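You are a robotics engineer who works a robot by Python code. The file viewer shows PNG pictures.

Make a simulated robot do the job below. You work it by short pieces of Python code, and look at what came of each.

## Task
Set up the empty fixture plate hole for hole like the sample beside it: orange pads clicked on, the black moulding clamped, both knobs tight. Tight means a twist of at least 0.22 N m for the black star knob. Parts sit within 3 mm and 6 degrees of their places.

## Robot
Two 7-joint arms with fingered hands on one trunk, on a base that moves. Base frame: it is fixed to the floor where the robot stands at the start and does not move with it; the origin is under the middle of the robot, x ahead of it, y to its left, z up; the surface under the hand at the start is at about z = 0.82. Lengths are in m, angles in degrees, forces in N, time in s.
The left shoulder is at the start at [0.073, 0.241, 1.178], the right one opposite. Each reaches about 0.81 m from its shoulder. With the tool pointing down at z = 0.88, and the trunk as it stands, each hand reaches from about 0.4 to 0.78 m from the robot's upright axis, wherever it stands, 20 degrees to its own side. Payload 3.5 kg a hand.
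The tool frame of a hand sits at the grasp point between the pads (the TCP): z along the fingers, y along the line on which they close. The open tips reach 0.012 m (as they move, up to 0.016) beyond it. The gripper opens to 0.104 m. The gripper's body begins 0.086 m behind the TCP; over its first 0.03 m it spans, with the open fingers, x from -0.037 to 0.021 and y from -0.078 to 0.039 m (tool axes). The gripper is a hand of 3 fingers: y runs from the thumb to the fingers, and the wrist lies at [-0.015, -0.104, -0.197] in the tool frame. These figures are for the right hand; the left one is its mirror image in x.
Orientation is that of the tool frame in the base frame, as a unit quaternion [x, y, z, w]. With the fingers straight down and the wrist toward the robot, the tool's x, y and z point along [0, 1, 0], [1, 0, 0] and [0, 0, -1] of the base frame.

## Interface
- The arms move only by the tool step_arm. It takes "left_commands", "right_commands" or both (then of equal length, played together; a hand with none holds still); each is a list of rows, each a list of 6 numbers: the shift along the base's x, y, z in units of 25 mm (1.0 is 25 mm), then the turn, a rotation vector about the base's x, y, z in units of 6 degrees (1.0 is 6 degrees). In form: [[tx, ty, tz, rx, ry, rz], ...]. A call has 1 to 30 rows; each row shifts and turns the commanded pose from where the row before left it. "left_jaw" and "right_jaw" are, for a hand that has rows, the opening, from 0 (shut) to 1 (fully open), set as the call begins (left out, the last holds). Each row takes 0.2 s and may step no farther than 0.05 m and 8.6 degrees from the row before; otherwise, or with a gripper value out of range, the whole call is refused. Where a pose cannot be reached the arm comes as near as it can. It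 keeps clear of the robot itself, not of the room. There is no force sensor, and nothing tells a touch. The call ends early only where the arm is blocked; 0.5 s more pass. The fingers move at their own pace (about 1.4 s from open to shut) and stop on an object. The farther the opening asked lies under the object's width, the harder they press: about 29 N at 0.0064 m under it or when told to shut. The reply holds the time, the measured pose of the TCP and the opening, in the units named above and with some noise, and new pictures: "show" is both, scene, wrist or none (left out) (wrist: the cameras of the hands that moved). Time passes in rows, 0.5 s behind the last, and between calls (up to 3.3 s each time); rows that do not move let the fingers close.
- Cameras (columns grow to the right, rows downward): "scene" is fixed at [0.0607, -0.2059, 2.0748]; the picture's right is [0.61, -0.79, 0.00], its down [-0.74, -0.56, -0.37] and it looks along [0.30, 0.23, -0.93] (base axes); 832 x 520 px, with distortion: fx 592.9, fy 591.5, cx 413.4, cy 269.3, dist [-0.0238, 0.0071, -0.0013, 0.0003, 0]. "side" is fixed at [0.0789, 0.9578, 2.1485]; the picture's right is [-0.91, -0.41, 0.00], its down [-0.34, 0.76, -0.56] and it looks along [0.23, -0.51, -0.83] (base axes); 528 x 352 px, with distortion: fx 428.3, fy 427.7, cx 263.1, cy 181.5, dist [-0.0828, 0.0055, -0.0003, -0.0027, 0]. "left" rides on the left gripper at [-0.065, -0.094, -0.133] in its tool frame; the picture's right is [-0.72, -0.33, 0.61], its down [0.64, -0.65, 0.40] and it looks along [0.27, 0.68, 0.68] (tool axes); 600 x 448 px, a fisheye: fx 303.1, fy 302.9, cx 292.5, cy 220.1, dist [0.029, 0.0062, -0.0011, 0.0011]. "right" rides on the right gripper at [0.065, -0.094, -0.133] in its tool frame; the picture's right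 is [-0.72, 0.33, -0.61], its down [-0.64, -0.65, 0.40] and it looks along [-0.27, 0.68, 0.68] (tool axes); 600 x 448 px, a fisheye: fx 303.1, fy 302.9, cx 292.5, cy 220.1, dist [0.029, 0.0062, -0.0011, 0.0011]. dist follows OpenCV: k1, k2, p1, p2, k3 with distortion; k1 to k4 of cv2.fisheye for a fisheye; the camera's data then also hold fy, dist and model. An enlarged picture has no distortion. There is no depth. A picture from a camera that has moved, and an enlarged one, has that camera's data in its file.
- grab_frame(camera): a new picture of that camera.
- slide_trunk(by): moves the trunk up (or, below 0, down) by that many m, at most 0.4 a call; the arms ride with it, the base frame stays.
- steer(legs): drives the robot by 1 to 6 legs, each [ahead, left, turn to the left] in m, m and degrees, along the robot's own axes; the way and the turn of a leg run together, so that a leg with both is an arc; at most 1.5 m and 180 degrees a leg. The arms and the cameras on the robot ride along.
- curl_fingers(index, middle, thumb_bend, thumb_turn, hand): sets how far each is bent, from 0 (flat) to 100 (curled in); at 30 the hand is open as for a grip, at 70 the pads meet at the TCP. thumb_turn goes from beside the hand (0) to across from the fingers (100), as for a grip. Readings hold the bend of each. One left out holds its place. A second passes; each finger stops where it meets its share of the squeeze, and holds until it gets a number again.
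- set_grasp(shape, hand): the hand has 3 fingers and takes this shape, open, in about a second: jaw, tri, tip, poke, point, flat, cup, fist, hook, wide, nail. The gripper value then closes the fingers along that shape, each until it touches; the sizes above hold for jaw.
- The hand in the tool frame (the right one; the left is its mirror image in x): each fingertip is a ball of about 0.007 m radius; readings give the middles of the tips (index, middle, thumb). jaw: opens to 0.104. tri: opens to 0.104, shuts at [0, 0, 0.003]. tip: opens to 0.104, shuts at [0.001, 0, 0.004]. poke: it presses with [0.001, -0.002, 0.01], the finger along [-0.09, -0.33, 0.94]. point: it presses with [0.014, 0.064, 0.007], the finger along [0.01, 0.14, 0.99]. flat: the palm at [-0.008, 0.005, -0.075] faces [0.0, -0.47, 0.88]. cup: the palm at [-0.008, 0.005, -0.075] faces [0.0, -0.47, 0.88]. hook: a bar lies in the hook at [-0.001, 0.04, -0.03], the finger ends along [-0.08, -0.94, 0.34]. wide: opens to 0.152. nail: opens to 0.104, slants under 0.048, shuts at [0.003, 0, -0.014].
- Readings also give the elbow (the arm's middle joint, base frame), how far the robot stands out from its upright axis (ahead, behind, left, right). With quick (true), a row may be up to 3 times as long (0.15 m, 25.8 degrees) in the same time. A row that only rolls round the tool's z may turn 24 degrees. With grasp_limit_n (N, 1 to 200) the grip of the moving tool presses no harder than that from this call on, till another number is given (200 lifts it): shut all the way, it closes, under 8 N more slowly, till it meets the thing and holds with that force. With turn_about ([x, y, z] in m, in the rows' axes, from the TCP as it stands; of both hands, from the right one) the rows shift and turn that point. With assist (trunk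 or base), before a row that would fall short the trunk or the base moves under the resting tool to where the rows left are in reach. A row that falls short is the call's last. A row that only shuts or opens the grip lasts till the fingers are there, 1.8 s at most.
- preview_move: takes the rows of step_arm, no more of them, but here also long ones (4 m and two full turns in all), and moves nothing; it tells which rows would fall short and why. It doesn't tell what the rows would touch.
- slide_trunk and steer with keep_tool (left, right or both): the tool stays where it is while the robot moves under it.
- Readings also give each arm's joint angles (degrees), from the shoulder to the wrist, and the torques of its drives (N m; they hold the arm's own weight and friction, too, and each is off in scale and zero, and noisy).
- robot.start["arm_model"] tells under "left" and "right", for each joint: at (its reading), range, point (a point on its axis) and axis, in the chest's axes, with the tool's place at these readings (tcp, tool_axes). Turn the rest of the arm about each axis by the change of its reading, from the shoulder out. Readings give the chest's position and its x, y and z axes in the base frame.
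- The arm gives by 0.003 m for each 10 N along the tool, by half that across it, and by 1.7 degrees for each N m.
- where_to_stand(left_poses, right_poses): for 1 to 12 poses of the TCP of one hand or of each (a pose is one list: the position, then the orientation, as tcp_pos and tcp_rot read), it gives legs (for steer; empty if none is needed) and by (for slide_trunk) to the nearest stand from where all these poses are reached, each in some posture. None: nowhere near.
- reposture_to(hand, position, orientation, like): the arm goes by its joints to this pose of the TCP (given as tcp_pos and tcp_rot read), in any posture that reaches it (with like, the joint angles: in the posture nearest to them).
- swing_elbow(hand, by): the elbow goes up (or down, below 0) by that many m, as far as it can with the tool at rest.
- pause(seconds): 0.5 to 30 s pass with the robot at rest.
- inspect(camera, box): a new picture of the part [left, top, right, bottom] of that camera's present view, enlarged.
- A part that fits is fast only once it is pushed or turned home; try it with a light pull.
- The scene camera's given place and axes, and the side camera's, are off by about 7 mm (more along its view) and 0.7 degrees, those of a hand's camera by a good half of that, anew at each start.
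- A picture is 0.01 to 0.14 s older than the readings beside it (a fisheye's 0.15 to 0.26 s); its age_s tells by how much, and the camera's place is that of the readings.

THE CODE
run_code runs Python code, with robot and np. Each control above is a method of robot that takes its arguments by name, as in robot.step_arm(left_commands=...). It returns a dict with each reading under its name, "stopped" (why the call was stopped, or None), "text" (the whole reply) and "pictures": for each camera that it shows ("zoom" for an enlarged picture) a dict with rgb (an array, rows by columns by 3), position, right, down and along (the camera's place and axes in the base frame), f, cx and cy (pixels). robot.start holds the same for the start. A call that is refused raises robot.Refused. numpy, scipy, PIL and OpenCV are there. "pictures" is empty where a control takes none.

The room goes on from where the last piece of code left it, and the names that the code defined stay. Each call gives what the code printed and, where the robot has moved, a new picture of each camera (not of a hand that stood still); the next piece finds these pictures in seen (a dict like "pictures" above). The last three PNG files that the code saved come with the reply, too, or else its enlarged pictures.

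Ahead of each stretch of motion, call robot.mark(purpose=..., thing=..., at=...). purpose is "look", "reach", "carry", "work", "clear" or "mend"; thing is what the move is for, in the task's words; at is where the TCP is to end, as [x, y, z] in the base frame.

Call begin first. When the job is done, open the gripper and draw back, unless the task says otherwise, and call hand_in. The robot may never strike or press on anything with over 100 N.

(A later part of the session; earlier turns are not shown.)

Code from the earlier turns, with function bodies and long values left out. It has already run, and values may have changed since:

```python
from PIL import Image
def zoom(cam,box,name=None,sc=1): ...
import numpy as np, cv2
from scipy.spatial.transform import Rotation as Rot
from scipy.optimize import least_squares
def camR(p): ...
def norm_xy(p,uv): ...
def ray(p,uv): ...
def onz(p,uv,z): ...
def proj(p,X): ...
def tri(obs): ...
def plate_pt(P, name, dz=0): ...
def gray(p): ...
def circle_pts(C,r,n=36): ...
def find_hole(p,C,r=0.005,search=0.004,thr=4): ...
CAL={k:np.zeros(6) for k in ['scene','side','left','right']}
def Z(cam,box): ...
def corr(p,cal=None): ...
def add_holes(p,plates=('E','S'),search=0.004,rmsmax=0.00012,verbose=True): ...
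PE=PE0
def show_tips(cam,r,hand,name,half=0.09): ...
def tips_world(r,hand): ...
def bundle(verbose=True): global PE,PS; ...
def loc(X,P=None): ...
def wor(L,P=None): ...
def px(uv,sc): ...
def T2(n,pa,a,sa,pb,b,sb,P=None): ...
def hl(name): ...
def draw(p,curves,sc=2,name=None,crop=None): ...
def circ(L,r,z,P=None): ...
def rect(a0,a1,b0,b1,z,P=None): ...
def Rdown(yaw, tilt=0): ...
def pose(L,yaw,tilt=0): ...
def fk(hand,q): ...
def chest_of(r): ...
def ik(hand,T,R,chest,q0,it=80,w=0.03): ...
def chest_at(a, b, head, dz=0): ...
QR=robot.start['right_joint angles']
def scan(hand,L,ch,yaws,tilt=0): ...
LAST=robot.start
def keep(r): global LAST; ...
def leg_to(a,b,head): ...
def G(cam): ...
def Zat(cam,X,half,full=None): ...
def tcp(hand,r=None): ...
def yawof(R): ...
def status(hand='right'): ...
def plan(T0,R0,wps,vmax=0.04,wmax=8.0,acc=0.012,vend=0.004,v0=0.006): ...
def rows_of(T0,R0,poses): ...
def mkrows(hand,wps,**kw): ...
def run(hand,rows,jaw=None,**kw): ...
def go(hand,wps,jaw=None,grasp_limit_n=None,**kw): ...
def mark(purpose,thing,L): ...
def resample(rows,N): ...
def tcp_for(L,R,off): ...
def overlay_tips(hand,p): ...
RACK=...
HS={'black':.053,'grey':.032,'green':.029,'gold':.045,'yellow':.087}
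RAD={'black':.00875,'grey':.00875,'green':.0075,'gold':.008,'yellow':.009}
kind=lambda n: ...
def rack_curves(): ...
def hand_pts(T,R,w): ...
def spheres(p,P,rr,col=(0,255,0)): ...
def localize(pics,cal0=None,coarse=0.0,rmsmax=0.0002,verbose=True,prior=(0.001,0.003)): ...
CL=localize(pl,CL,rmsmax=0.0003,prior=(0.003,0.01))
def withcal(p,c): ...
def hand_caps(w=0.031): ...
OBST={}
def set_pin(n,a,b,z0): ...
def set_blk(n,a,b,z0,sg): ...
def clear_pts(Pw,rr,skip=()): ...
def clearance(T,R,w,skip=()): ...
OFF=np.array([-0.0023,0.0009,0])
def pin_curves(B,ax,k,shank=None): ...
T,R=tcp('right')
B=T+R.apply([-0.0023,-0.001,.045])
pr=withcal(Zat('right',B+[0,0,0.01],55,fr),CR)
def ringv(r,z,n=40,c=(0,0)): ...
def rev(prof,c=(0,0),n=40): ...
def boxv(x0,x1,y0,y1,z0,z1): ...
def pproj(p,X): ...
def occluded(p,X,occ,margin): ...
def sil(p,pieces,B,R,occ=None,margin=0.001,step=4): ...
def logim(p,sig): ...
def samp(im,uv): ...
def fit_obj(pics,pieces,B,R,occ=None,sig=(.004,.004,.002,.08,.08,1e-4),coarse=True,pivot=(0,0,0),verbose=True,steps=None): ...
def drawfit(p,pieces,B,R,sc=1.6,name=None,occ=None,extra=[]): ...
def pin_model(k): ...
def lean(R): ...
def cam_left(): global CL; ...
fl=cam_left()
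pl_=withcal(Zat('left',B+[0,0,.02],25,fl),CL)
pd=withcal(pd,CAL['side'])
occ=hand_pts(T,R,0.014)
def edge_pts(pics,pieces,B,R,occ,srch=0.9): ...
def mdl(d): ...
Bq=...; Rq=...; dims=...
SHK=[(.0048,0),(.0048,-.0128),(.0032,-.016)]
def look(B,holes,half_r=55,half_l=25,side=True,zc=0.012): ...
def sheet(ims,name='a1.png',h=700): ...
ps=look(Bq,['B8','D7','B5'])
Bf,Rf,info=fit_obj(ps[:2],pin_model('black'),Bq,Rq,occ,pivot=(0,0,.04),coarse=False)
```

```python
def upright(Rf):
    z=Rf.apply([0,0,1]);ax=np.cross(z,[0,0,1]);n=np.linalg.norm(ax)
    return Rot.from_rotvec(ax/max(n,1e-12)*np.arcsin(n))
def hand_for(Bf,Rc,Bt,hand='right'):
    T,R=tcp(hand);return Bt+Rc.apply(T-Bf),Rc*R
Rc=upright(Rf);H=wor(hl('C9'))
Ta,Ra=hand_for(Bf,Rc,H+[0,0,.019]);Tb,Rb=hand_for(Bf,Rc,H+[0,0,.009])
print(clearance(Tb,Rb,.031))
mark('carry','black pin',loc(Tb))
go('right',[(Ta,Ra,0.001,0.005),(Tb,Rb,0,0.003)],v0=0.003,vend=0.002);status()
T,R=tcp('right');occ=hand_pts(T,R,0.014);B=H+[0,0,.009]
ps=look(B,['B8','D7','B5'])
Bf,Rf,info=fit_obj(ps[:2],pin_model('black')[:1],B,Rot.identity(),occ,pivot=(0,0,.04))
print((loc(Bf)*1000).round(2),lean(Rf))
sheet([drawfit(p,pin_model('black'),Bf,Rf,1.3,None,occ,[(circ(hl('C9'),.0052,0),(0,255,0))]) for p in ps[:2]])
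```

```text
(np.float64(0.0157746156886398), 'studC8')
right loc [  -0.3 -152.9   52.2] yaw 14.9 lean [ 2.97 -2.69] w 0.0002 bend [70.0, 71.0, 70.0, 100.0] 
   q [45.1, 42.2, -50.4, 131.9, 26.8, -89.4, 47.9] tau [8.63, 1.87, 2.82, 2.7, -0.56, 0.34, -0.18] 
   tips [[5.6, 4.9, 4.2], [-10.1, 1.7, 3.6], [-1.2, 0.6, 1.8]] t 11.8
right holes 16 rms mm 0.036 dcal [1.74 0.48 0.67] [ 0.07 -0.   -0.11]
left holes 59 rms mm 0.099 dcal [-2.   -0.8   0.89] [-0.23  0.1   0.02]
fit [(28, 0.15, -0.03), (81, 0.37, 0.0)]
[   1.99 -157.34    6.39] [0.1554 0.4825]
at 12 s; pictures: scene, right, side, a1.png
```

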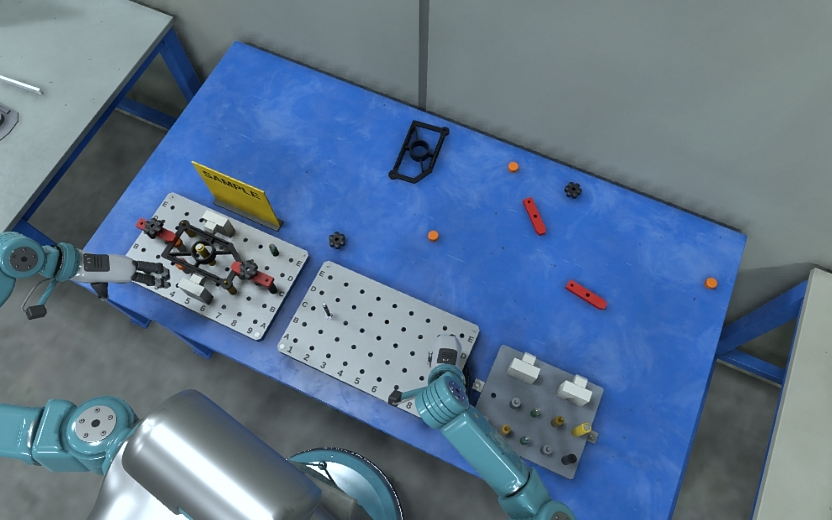

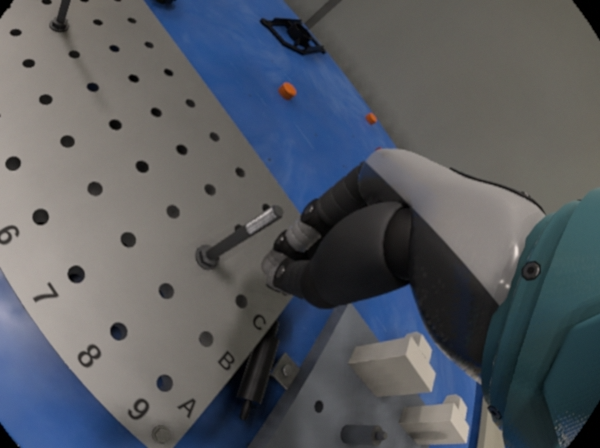

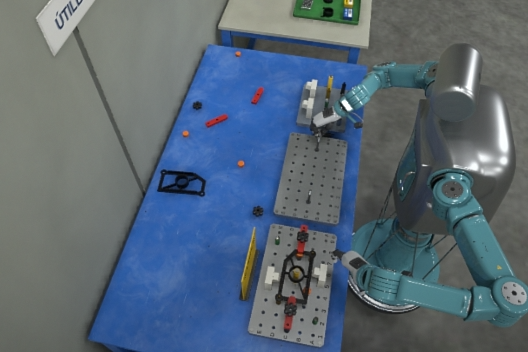

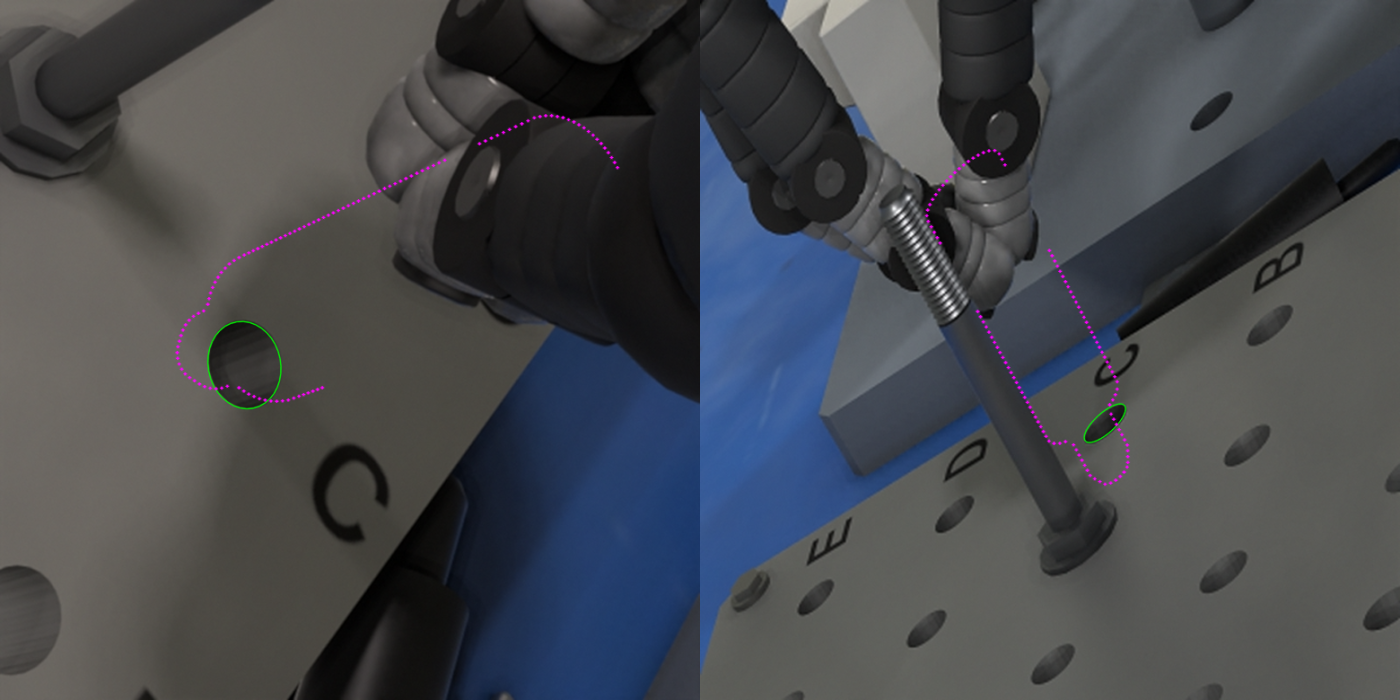

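```python
fr=G('right');CR=localize([Zat('right',wor(hl(n)),60,fr) for n in ['B8','D7','B5']],coarse=0.008,prior=(0.002,0.005))
pr=withcal(Z('right',[190,295,330,435]),CR)
print(loc(onz(pr,[(300,300)],0.83))*1000)
draw(pr,[],1.8,'a1.png')
pd=Zat('side',wor([-.03,-.21,0]),44);draw(pd,[],2.2,'a2.png')
pc=Zat('scene',wor([-.03,-.21,0]),70);draw(pc,[],1.4,'a3.png');
```

```text
right holes 16 rms mm 0.012 dcal [1.64 0.59 0.6 ] [ 0.07  0.01 -0.08]
[[ -27.488  -209.4139  -10.1925]]
at 12 s; pictures: a1.png, a2.png, a3.png
```

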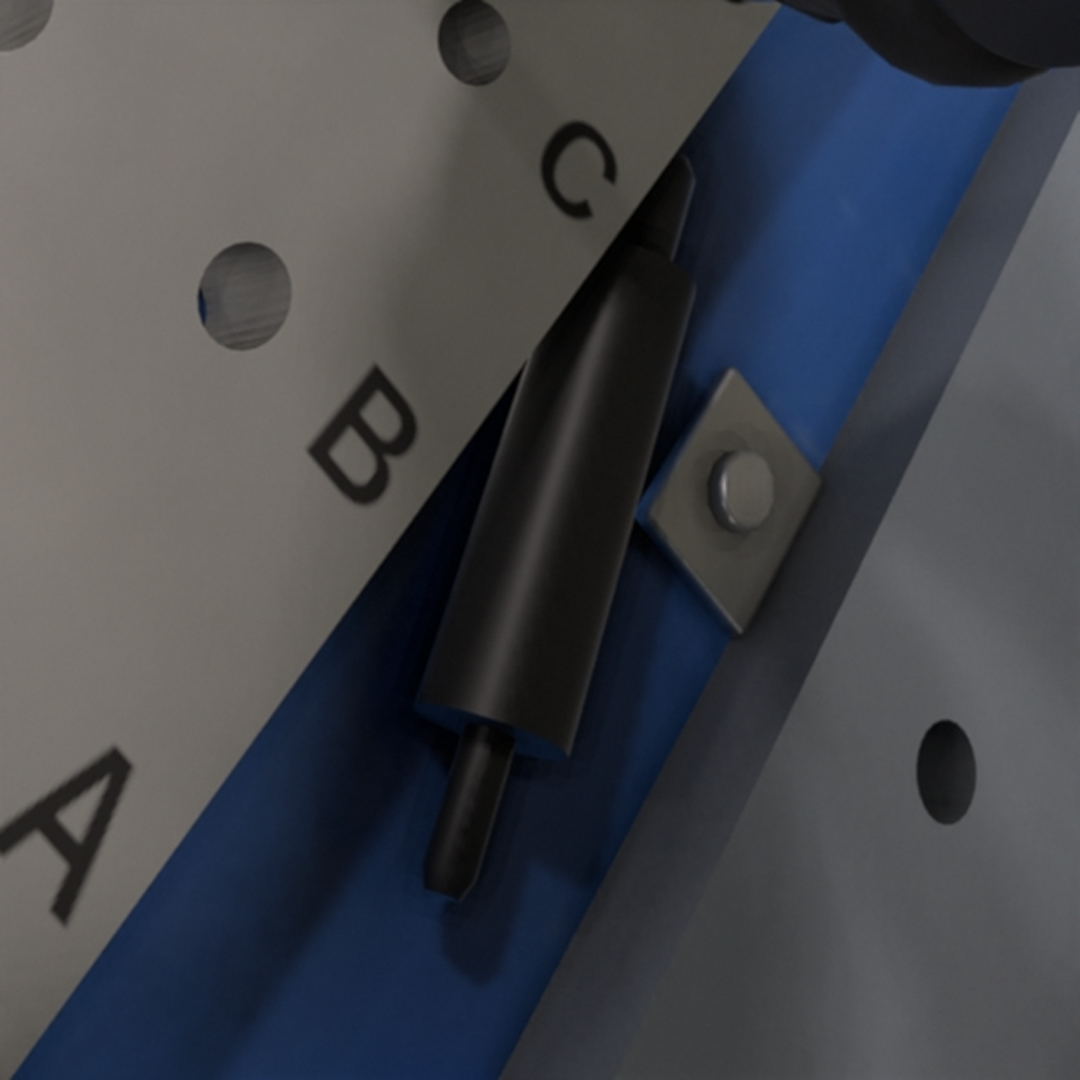

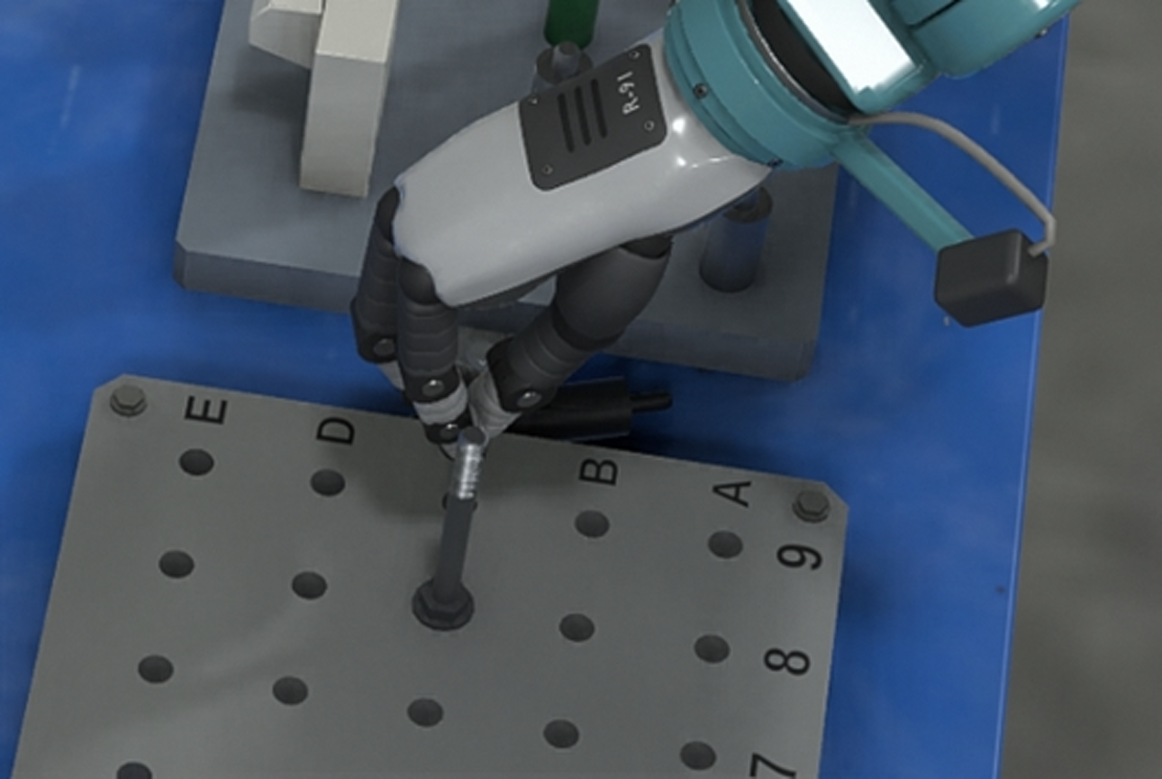

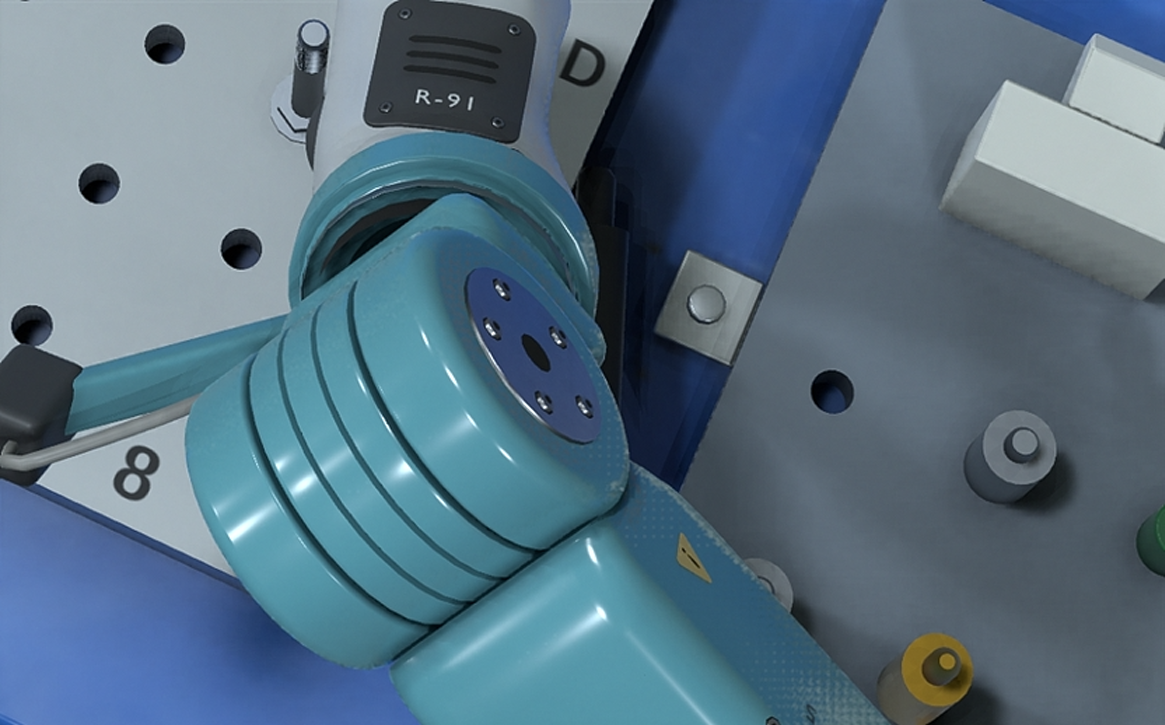

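```python
PLAN=[('grey2','C3'),('gold2','D3'),('grey1','B4'),('green2','A2'),('green1','E8'),('grey3','C7'),('gold1','B7'),('black2','C1'),('yellow','C5')]
ZG={'grey':.024,'gold':.032,'green':.021,'black':.038,'yellow':.05}
save=dict(OBST);ch=chest_of(LAST);yaws=list(range(-15,106,15))
print('            ',' '.join('%3d'%y for y in yaws))
for n,h in PLAN:
    a,b=RACK[n];z=ZG[kind(n)];del OBST[n]
    for nm,L in [(n,[a,b,z]),(h,hl(h)+[0,0,z+.002])]:
        c=[min(clearance(tcp_for(np.array(L)+[0,0,dz],Rdown(y),OFF),Rdown(y),.031)[0] for dz in (0,.01,.02,.03))*1000 for y in yaws]
        print('%-7s clear'%nm,' '.join('%3d'%min(v,99) for v in c),'| joint',scan('right',L,ch,yaws))
    set_pin(n,*hl(h)[:2],0)
OBST=save
```

```text
-15   0  15  30  45  60  75  90 105
grey2   clear  19  23  29  23  14   5  -2  -8  -6 | joint   0   0   3   8  13  19  25  31  36
C3      clear  24  23  16   8   0  -6 -10  -3 -10 | joint  13  19  27  33  35  37  36  35  31
gold2   clear  13  11   8  11  17   8   1  -2  -1 | joint   1   3   6  11  17  23  29  35  33
D3      clear   0  -2  -2   2   8  14  20  13   5 | joint  17  23  28  32  34  35  34  31  27
grey1   clear   2  -3  -4  -2   2   7  -1  -6  -4 | joint  13  15  18  23  30  36  43  37  30
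B4      clear  21  14   8   7   4   1   4  12  21 | joint  11  15  22  26  27  30  35  41  41
green2  clear   7   4   0   5  15   7   0  -3  -1 | joint   5   8  12  18  24  30  37  41  31
A2      clear  25  20  17  21  31  42  50  43  38 | joint   7  11  18  25  29  31  32  32  30
green1  clear   2   7  11   5   2   5  -2  -8  -6 | joint  16  19  23  29  35  43  43  34  26
E8      clear  30  27  28  32  39  48  56  51  48 | joint  22  31  35  38  42  49  48  42  34
grey3   clear   5   2  -2   4  14   5  -3  -8  -6 | joint  10  13  19  25  31  38  42  37  27
C7      clear  20  26  28  20  12   3  -5 -12  -9 | joint  13  21  20  21  24  29  35  42  41
gold1   clear   3   0   0   0   6   1  -6 -11 -10 | joint  20  23  28  35  42  49  38  29  22
B7      clear  -1  -1  -4  -2   3   9  15  21  16 | joint  11  12  11  12  15  19  25  32  38
black2  clear   0  -2  -7   0  11  22  32  39  39 | joint  15  19  25  32  38  33  36  31  22
C1      clear  20  26  30  23  15   7  -1  -8  -5 | joint   3   8  14  18  21  23  23  21  17
yellow  clear  13  13   7   7  11  17  25  35  44 | joint  24  28  34  41  49  45  32  24  17
C5      clear  23  27  32  38  39  33  28  25  22 | joint  16  20  27  27  29  33  38  46  42
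at 12 s; pictures: none, as the robot has not moved
```

```python
WO=0.028
TG={'grey':['C3','B4','C7'],'gold':['D3','B7'],'green':['A2','E8'],'black':['C1'],'yellow':['C5']}
save=dict(OBST);yaws=np.arange(0,91,5)
for k,hs in TG.items():
    for h in hs:set_pin(k+'1',*hl(h)[:2],0);OBST['P'+h]=OBST.pop(k+'1');OBST.update({n:v for n,v in save.items() if n==k+'1'})
ALLO=dict(OBST);keysO=list(ALLO);CLR={}
sites={n:(np.array([*RACK[n],ZG[kind(n)]])) for n,_ in PLAN}
sites.update({'P'+h:hl(h)+[0,0,ZG[k]+.002] for k,hs in TG.items() for h in hs})
for s,L in sites.items():
    M=np.ones((len(yaws),len(keysO)))
    for i,y in enumerate(yaws):
        Pp=[hand_pts(tcp_for(L+[0,0,dz],Rdown(y),OFF),Rdown(y),WO) for dz in (0,.012,.025)];Pp=(np.concatenate([p[0] for p in Pp]),np.concatenate([p[1] for p in Pp]))
        for j,o in enumerate(keysO):
            if o!=s: OBST={o:ALLO[o]};M[i,j]=clear_pts(*Pp)[0]
    jm=np.array([ik('right',wor(L),Rdown(y).as_matrix(),ch,QR,it=40)[2] for y in yaws]);M[jm<8]=-1
    CLR[s]=M
OBST=save
import random
def evalseq(seq):
    pres=np.array([o in save for o in keysO]);out=[]
    for n,h in seq:
        pres[keysO.index(n)]=False
        c1=np.minimum(CLR[n][:,pres].min(1),0.02)-abs(yaws-35)*2e-5;c2=np.minimum(CLR['P'+h][:,pres].min(1),0.02)-abs(yaws-yaws[c1.argmax()])*4e-5
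        out.append((n,int(yaws[c1.argmax()]),round(c1.max()*1000,1),h,int(yaws[c2.argmax()]),round(c2.max()*1000,1)));pres[keysO.index('P'+h)]=True
    c=np.array([[o[2],o[5]] for o in out]);return -np.exp(-c/3).sum(),out
best=None;random.seed(1)
for rs in range(12):
    seq=list(PLAN);random.shuffle(seq);sc,out=evalseq(seq)
    for it in range(500):
        s2=list(seq);i,j=random.sample(range(9),2)
        if kind(s2[i][0])==kind(s2[j][0]) and random.random()<.5:s2[i],s2[j]=(s2[i][0],s2[j][1]),(s2[j][0],s2[i][1])
        else:s2.insert(j,s2.pop(i))
        c,o=evalseq(s2)
        if c>=sc:seq,sc,out=s2,c,o
    if best is None or sc>best[0]:best=(sc,out)
for o in best[1]:print(o)
```

```text
('green1', 20, np.float64(11.6), 'E8', 20, np.float64(20.0))
('grey1', 75, np.float64(19.2), 'B4', 75, np.float64(20.0))
('yellow', 0, np.float64(12.0), 'C5', 0, np.float64(20.0))
('grey2', 35, np.float64(20.0), 'C7', 30, np.float64(19.8))
('gold1', 65, np.float64(19.4), 'B7', 90, np.float64(19.0))
('grey3', 15, np.float64(19.6), 'C3', 5, np.float64(19.6))
('black2', 35, np.float64(20.0), 'C1', 35, np.float64(20.0))
('gold2', 35, np.float64(20.0), 'D3', 75, np.float64(18.4))
('green2', 35, np.float64(20.0), 'A2', 35, np.float64(20.0))
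at 12 s; pictures: none, as the robot has not moved
```

```python
OFF=np.array([-0.002,0.001,0])
def path_clear(wps,w,held=None,skip=(),**kw):
    T0,R0=tcp('right');ps=plan(T0,R0,wps,**kw);ps=[(T0,R0)]+ps;best=(1,None);bh=(1,None)
    for (Ta,Ra),(Tb,Rb) in zip(ps[:-1],ps[1:]):
        for u in (0.25,0.5,0.75,1):
            T=Ta+(Tb-Ta)*u;R=Rot.from_rotvec((Rb*Ra.inv()).as_rotvec()*u)*Ra
            c=clearance(T,R,w,skip);best=min(best,c,key=lambda c:c[0])
            if held is not None:c=clear_pts(T+R.apply(held[0]),held[1],skip);bh=min(bh,c,key=lambda c:c[0])
    print('rows',len(ps)-1,'clear hand %.1f %s held %.1f %s'%(best[0]*1000,best[1],bh[0]*1000,bh[1]));return min(best[0],bh[0])
def reach_pin(n,yaw,zt=0.105,off=None):
    T,R=tcp('right');a,b=RACK[n];Rg=Rdown(yaw);Tg=tcp_for([a,b,ZG[kind(n)]],Rg,OFF if off is None else off)
    up=T.copy();up[2]=PE[2]+zt;ab=Tg.copy();ab[2]=PE[2]+zt
    wps=[(up,R,0.025),(ab,Rg,0.025),(Tg,Rg,0,0.025)]
    c=path_clear(wps,WO,skip=[n]+SKIP);assert c>0.003
    mark('reach',kind(n)+' pin',loc(Tg));go('right',wps,jaw=WO/0.104);status()
    print('err',((loc(tcp('right')[0])-loc(Tg))*1000).round(1))
SKIP=[]
reach_pin('grey2',35,zt=0.085)
T,R=tcp('right')
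fr=G('right');CR=localize([Zat('right',wor(hl(n)),60,fr) for n in ['B8','D7','B5']],coarse=0.008,prior=(0.002,0.005))
p=withcal(Zat('right',T,60,fr),CR);draw(p,rack_curves()+overlay_tips('right',corr(Zat('right',T,60,fr))),1.6,'a1.png');
```

```text
rows 9 clear hand 17.4 studC8 held 1000.0 None
right loc [ -74.1 -267.7   24. ] yaw 35.1 lean [-0.06 -0.1 ] w 0.0276 bend [59.0, 59.0, 60.0, 100.0] 
   q [23.6, 82.4, -39.5, 135.2, 53.3, -43.5, 23.2] tau [5.22, 7.78, 2.95, 2.25, -0.08, 0.37, -0.11] 
   tips [[6.3, 21.4, 4.0], [-10.7, 20.8, 4.2], [-0.3, -22.3, 3.2]] t 14.5
err [-2.1  1.2  0. ]
right holes 42 rms mm 0.029 dcal [-0.13 -0.55  0.99] [-0.03 -0.03 -0.1 ]
at 14 s; pictures: scene, right, side, a1.png
```

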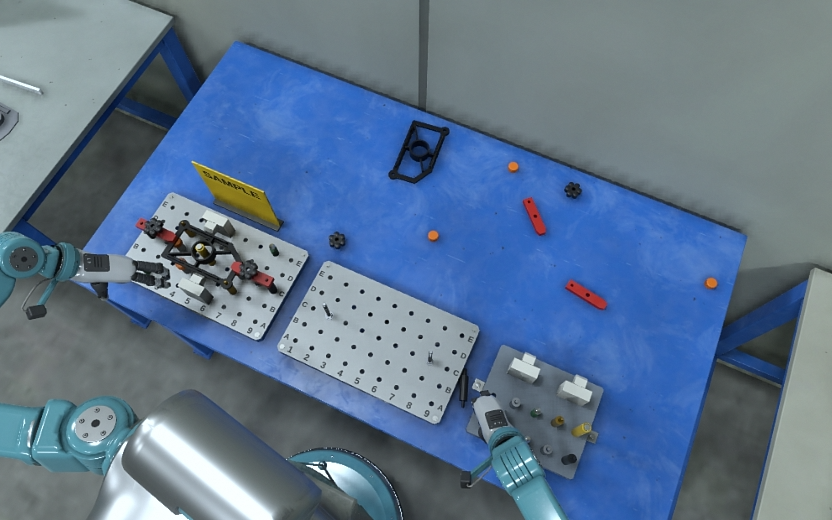

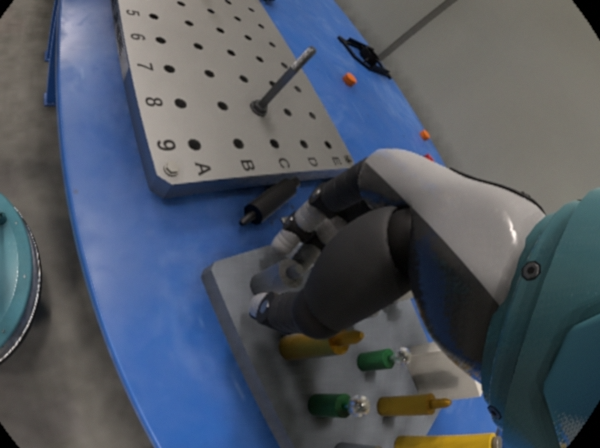

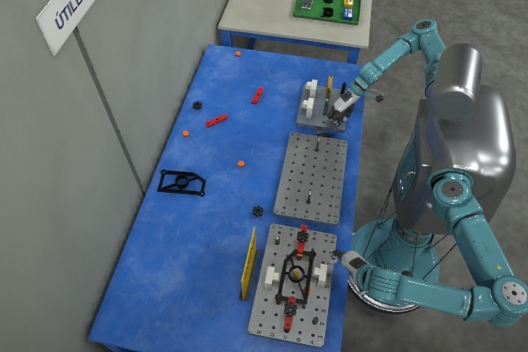

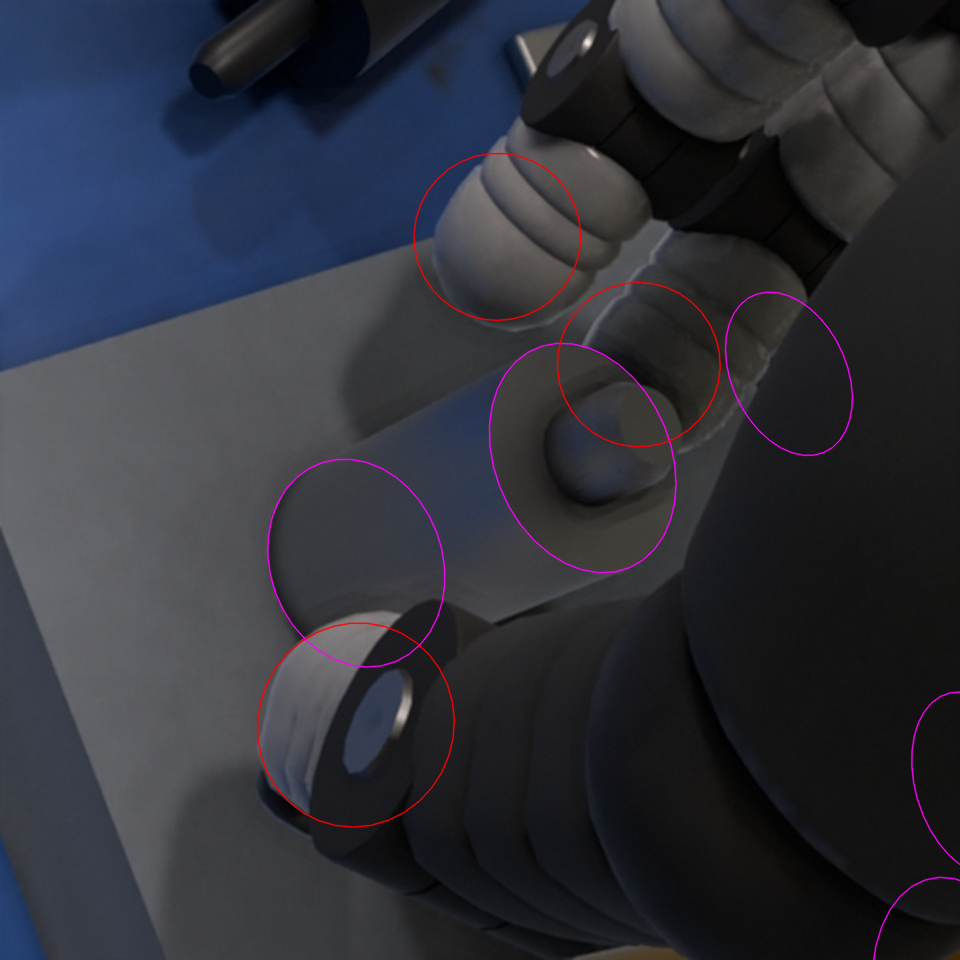

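```python
def true_tcp(fr,c,hand='right'):
    T,R=tcp(hand);qn=corr(fr);qt=corr(fr,{hand:c});Rd=Rot.from_matrix(camR(qt)@camR(qn).T)
    return qt['position']+Rd.apply(T-qn['position']),Rd*R
Tt,Rt=true_tcp(fr,CR)
print('true-read',((loc(Tt)-loc(T))*1000).round(2),'pin in tool',(Rt.inv().apply(wor([*RACK['grey2'],.02])-Tt)*1000).round(2))
pc=Zat('scene',wor([-.03,-.21,0]),70);draw(pc,[],1.4,'a3.png')
pb=withcal(Zat('right',wor([-.02,-.21,-.01]),55,fr),CR);draw(pb,[],1.6,'a2.png')
pd=Zat('side',wor([-.03,-.21,0]),44);draw(pd,[],2.2,'a1.png');
```

```text
true-read [ 0.66  0.62 -0.58] pin in tool [-4.35  1.12  3.44]
at 14 s; pictures: a3.png, a2.png, a1.png
```

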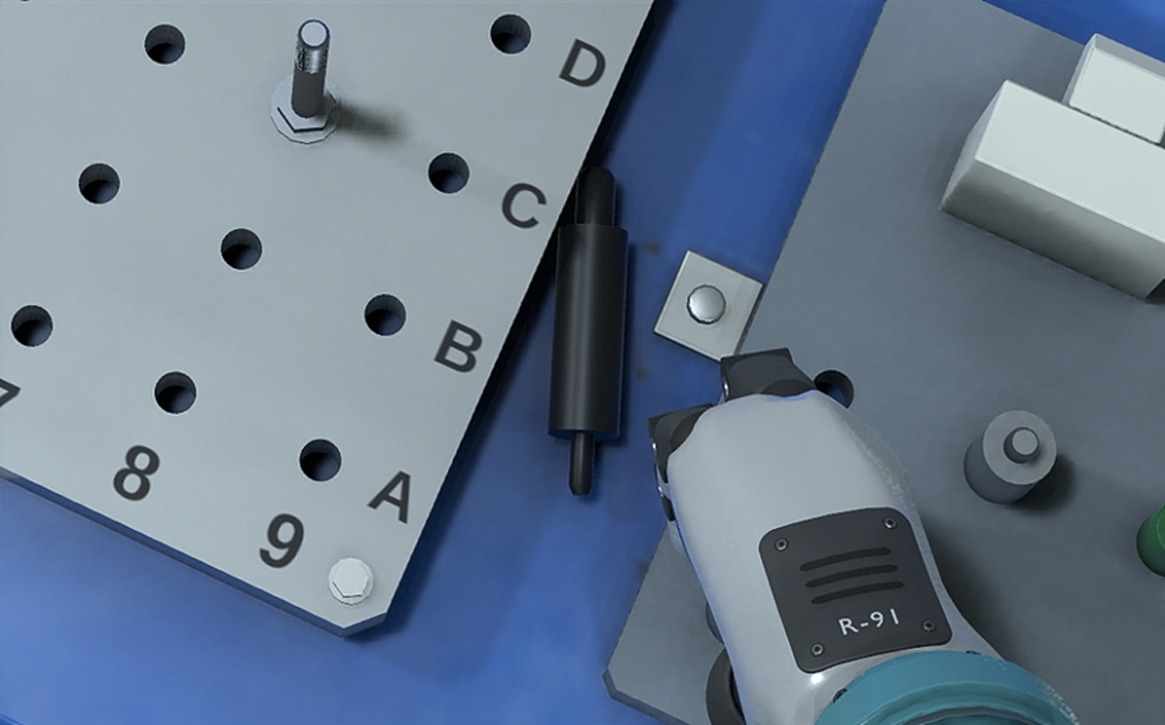

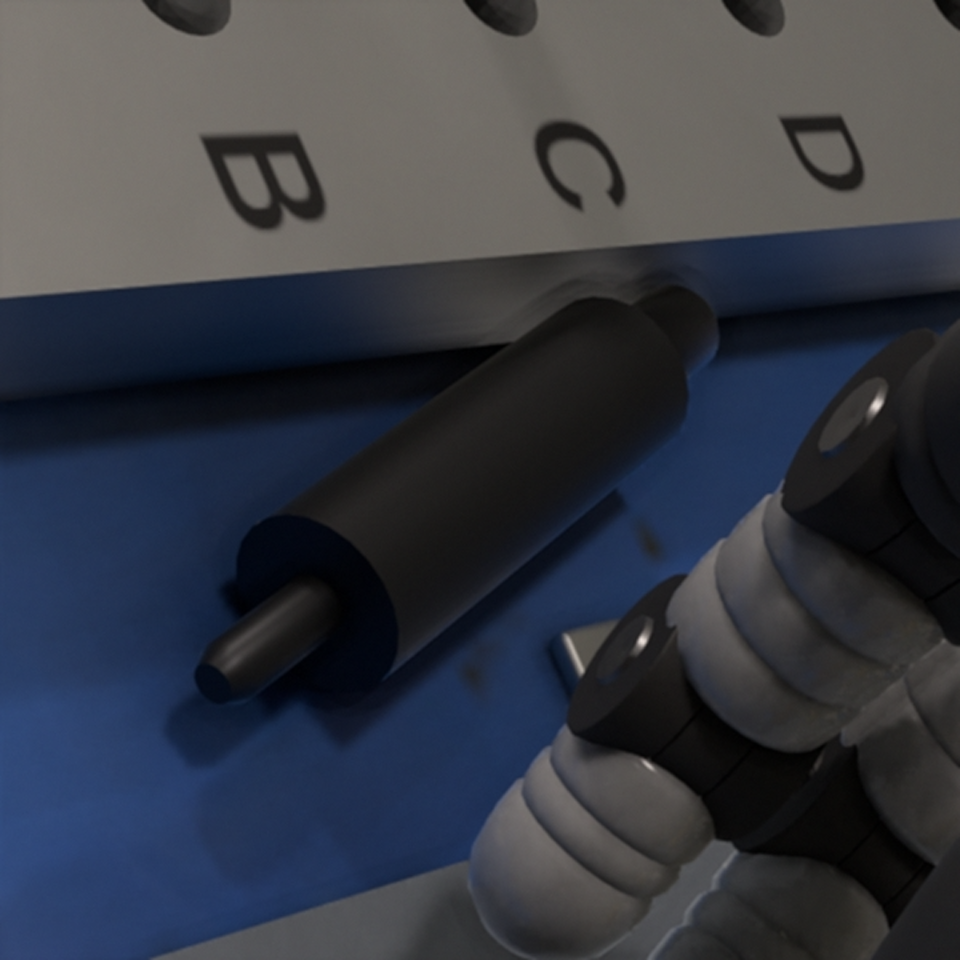

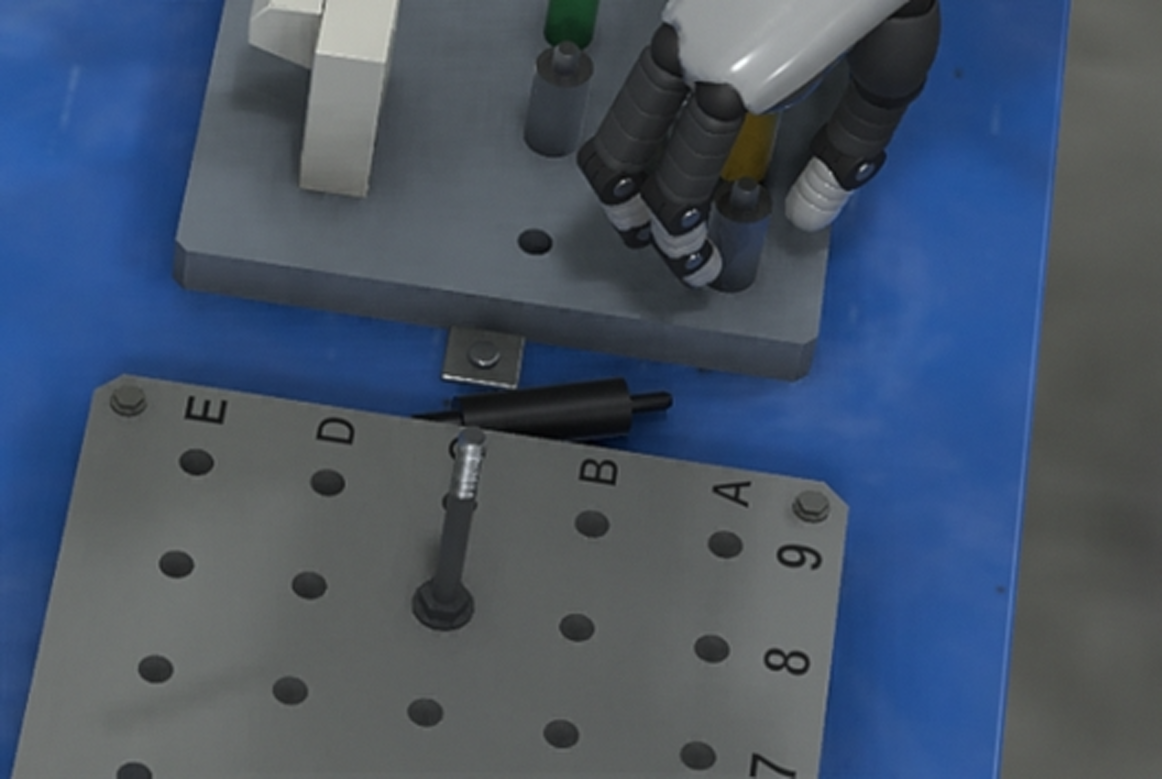

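```python
OFF=np.array([-0.0016,0.001,0])
d=Rt.inv().apply(wor([*RACK['grey2'],.02])-Tt)-OFF;d[2]=0
mark('reach','grey pin',loc(T+R.apply(d)))
go('right',[(T+R.apply(d),R)]);status()
run('right',[[0]*6],jaw=0.0122/0.104);status()
T,R=tcp('right')
fr=G('right');CR=localize([Zat('right',wor(hl(n)),60,fr) for n in ['B8','D7','B5']],coarse=0.008,prior=(0.002,0.005))
Tt,Rt=true_tcp(fr,CR)
print('true-read',((loc(Tt)-loc(T))*1000).round(2),'pin in tool',(Rt.inv().apply(wor([*RACK['grey2'],.02])-Tt)*1000).round(2))
def tipcirc(p,Tt,Rt,hand='right'): return spheres(p,Tt+Rt.apply(LAST[hand+'_fingertips']),[.007]*3,(255,0,0))
p=withcal(Zat('right',T,60,fr),CR);draw(p,rack_curves()+tipcirc(p,Tt,Rt),1.6,'a1.png');
```

```text
right loc [ -71.8 -269.9   23.3] yaw 35.1 lean [0. 0.] w 0.0276 bend [59.0, 59.0, 60.0, 100.0] 
   q [23.8, 82.5, -39.5, 134.5, 54.1, -43.2, 22.3] tau [5.61, 8.7, 3.12, 1.61, 0.13, 0.49, -0.14] 
   tips [[6.3, 21.4, 4.0], [-10.7, 20.8, 4.2], [-0.3, -22.3, 3.2]] t 15.0
right loc [ -71.7 -270.2   23.1] yaw 35.1 lean [-0.06 -0.1 ] w 0.0153 bend [65.0, 67.0, 65.0, 100.0] 
   q [23.8, 82.5, -39.5, 134.5, 54.0, -43.2, 22.3] tau [4.97, 8.01, 3.28, 1.92, -0.09, 0.48, -0.17] 
   tips [[6.0, 14.5, 3.8], [-10.6, 11.9, 3.4], [0.2, -11.9, 2.5]] t 16.1
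right holes 41 rms mm 0.045 dcal [ 1.18 -0.41  1.28] [ 0.01  0.08 -0.04]
true-read [1.99 0.03 0.2 ] pin in tool [ 0.25 -0.13  3.31]
at 16 s; pictures: scene, right, side, a1.png
```

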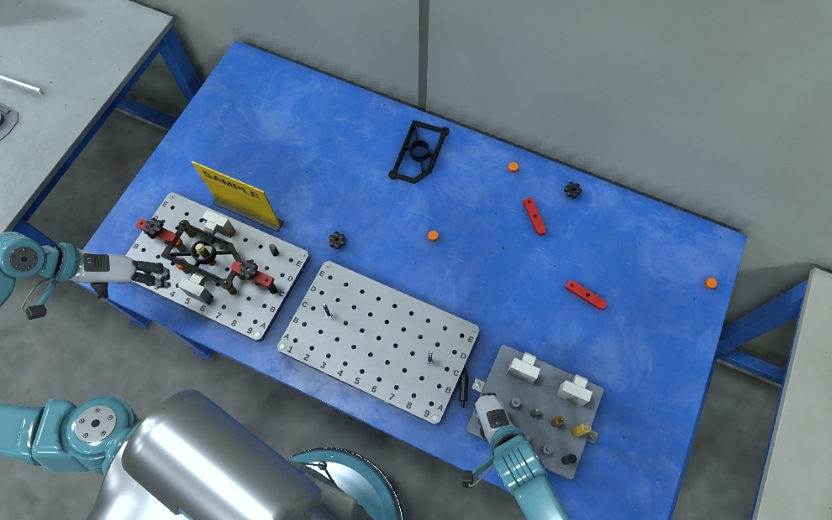

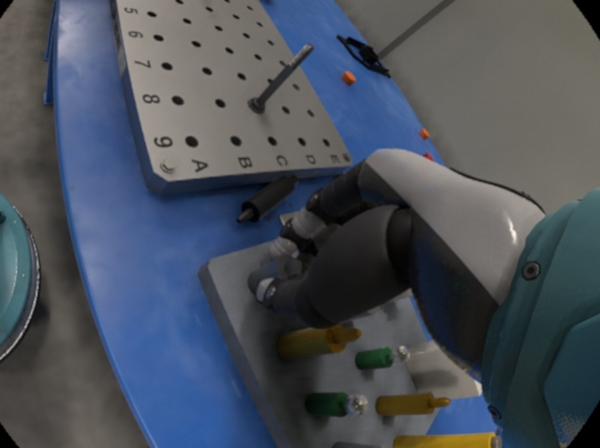

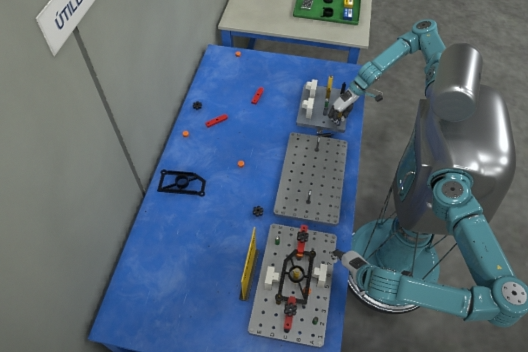

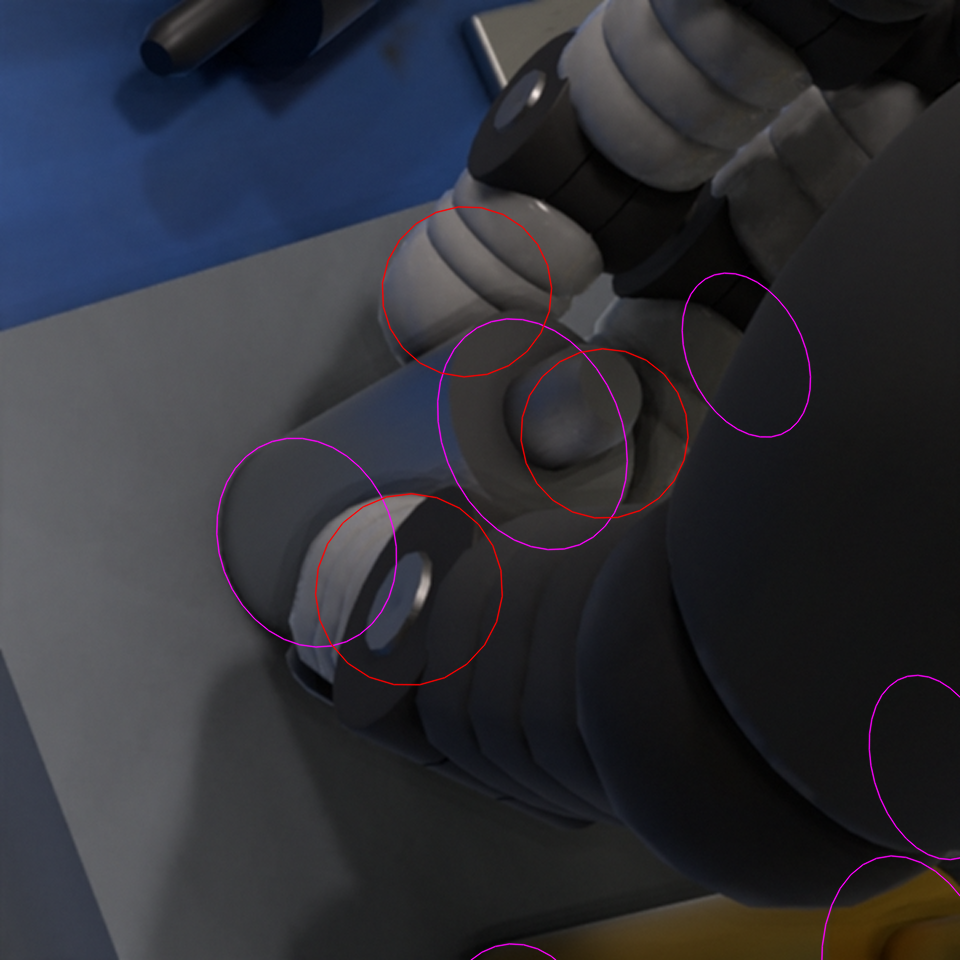

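```python
RAD['grey']=.0089
mark('carry','grey pin',loc(T+[0,0,.013]))
go('right',[(T+[0,0,.013],R,0,0.005)],v0=0.003);status()
T,R=tcp('right')
fr=G('right');CR=localize([Zat('right',wor(hl(n)),60,fr) for n in ['B8','D7','B5']],coarse=0.008,prior=(0.002,0.005))
Tt,Rt=true_tcp(fr,CR)
print('true-read',((loc(Tt)-loc(T))*1000).round(2),'hole in tool',(Rt.inv().apply(wor([*RACK['grey2'],.033])-Tt)*1000).round(2))
B=wor([*RACK['grey2'],.011]);occ=hand_pts(Tt,Rt,.014)
p=withcal(Zat('right',T,60,fr),CR);pd=withcal(Zat('side',B,44),CAL['side'])
Bf,Rf,info=fit_obj([p,pd],pin_model('grey')[:1],B,Rot.identity(),occ,pivot=(0,0,.02),sig=(.002,.002,.001,.06,.06,1e-4))
print((loc(Bf)*1000).round(2),lean(Rf),'in tool',(Rt.inv().apply(Bf+Rf.apply([0,0,.021])-Tt)*1000).round(1))
drawfit(p,pin_model('grey'),Bf,Rf,1.6,'a1.png',None,tipcirc(p,Tt,Rt));drawfit(pd,pin_model('grey'),Bf,Rf,2.2,'a2.png',occ);
```

```text
right loc [ -72.5 -270.4   35.8] yaw 35.1 lean [0. 0.] w 0.014 bend [65.0, 67.0, 65.0, 100.0] 
   q [24.9, 83.8, -38.4, 135.7, 56.4, -44.1, 22.3] tau [5.49, 8.59, 3.12, 1.72, 0.0, 0.47, -0.17] 
   tips [[6.0, 14.3, 3.5], [-10.6, 11.9, 3.4], [0.2, -11.9, 2.5]] t 17.2
right holes 43 rms mm 0.022 dcal [ 1.34 -0.23 -0.18] [-0.   -0.09  0.  ]
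true-read [ 0.62 -0.26  0.88] hole in tool [-0.56  1.93  3.69]
fit [(66, 0.69, -0.01), (28, 0.55, -0.08)]
[ -70.7  -270.     12.21] [2.5837 0.6621] in tool [-0.5  2.3  3.5]
at 17 s; pictures: scene, right, side, a1.png, a2.png
```

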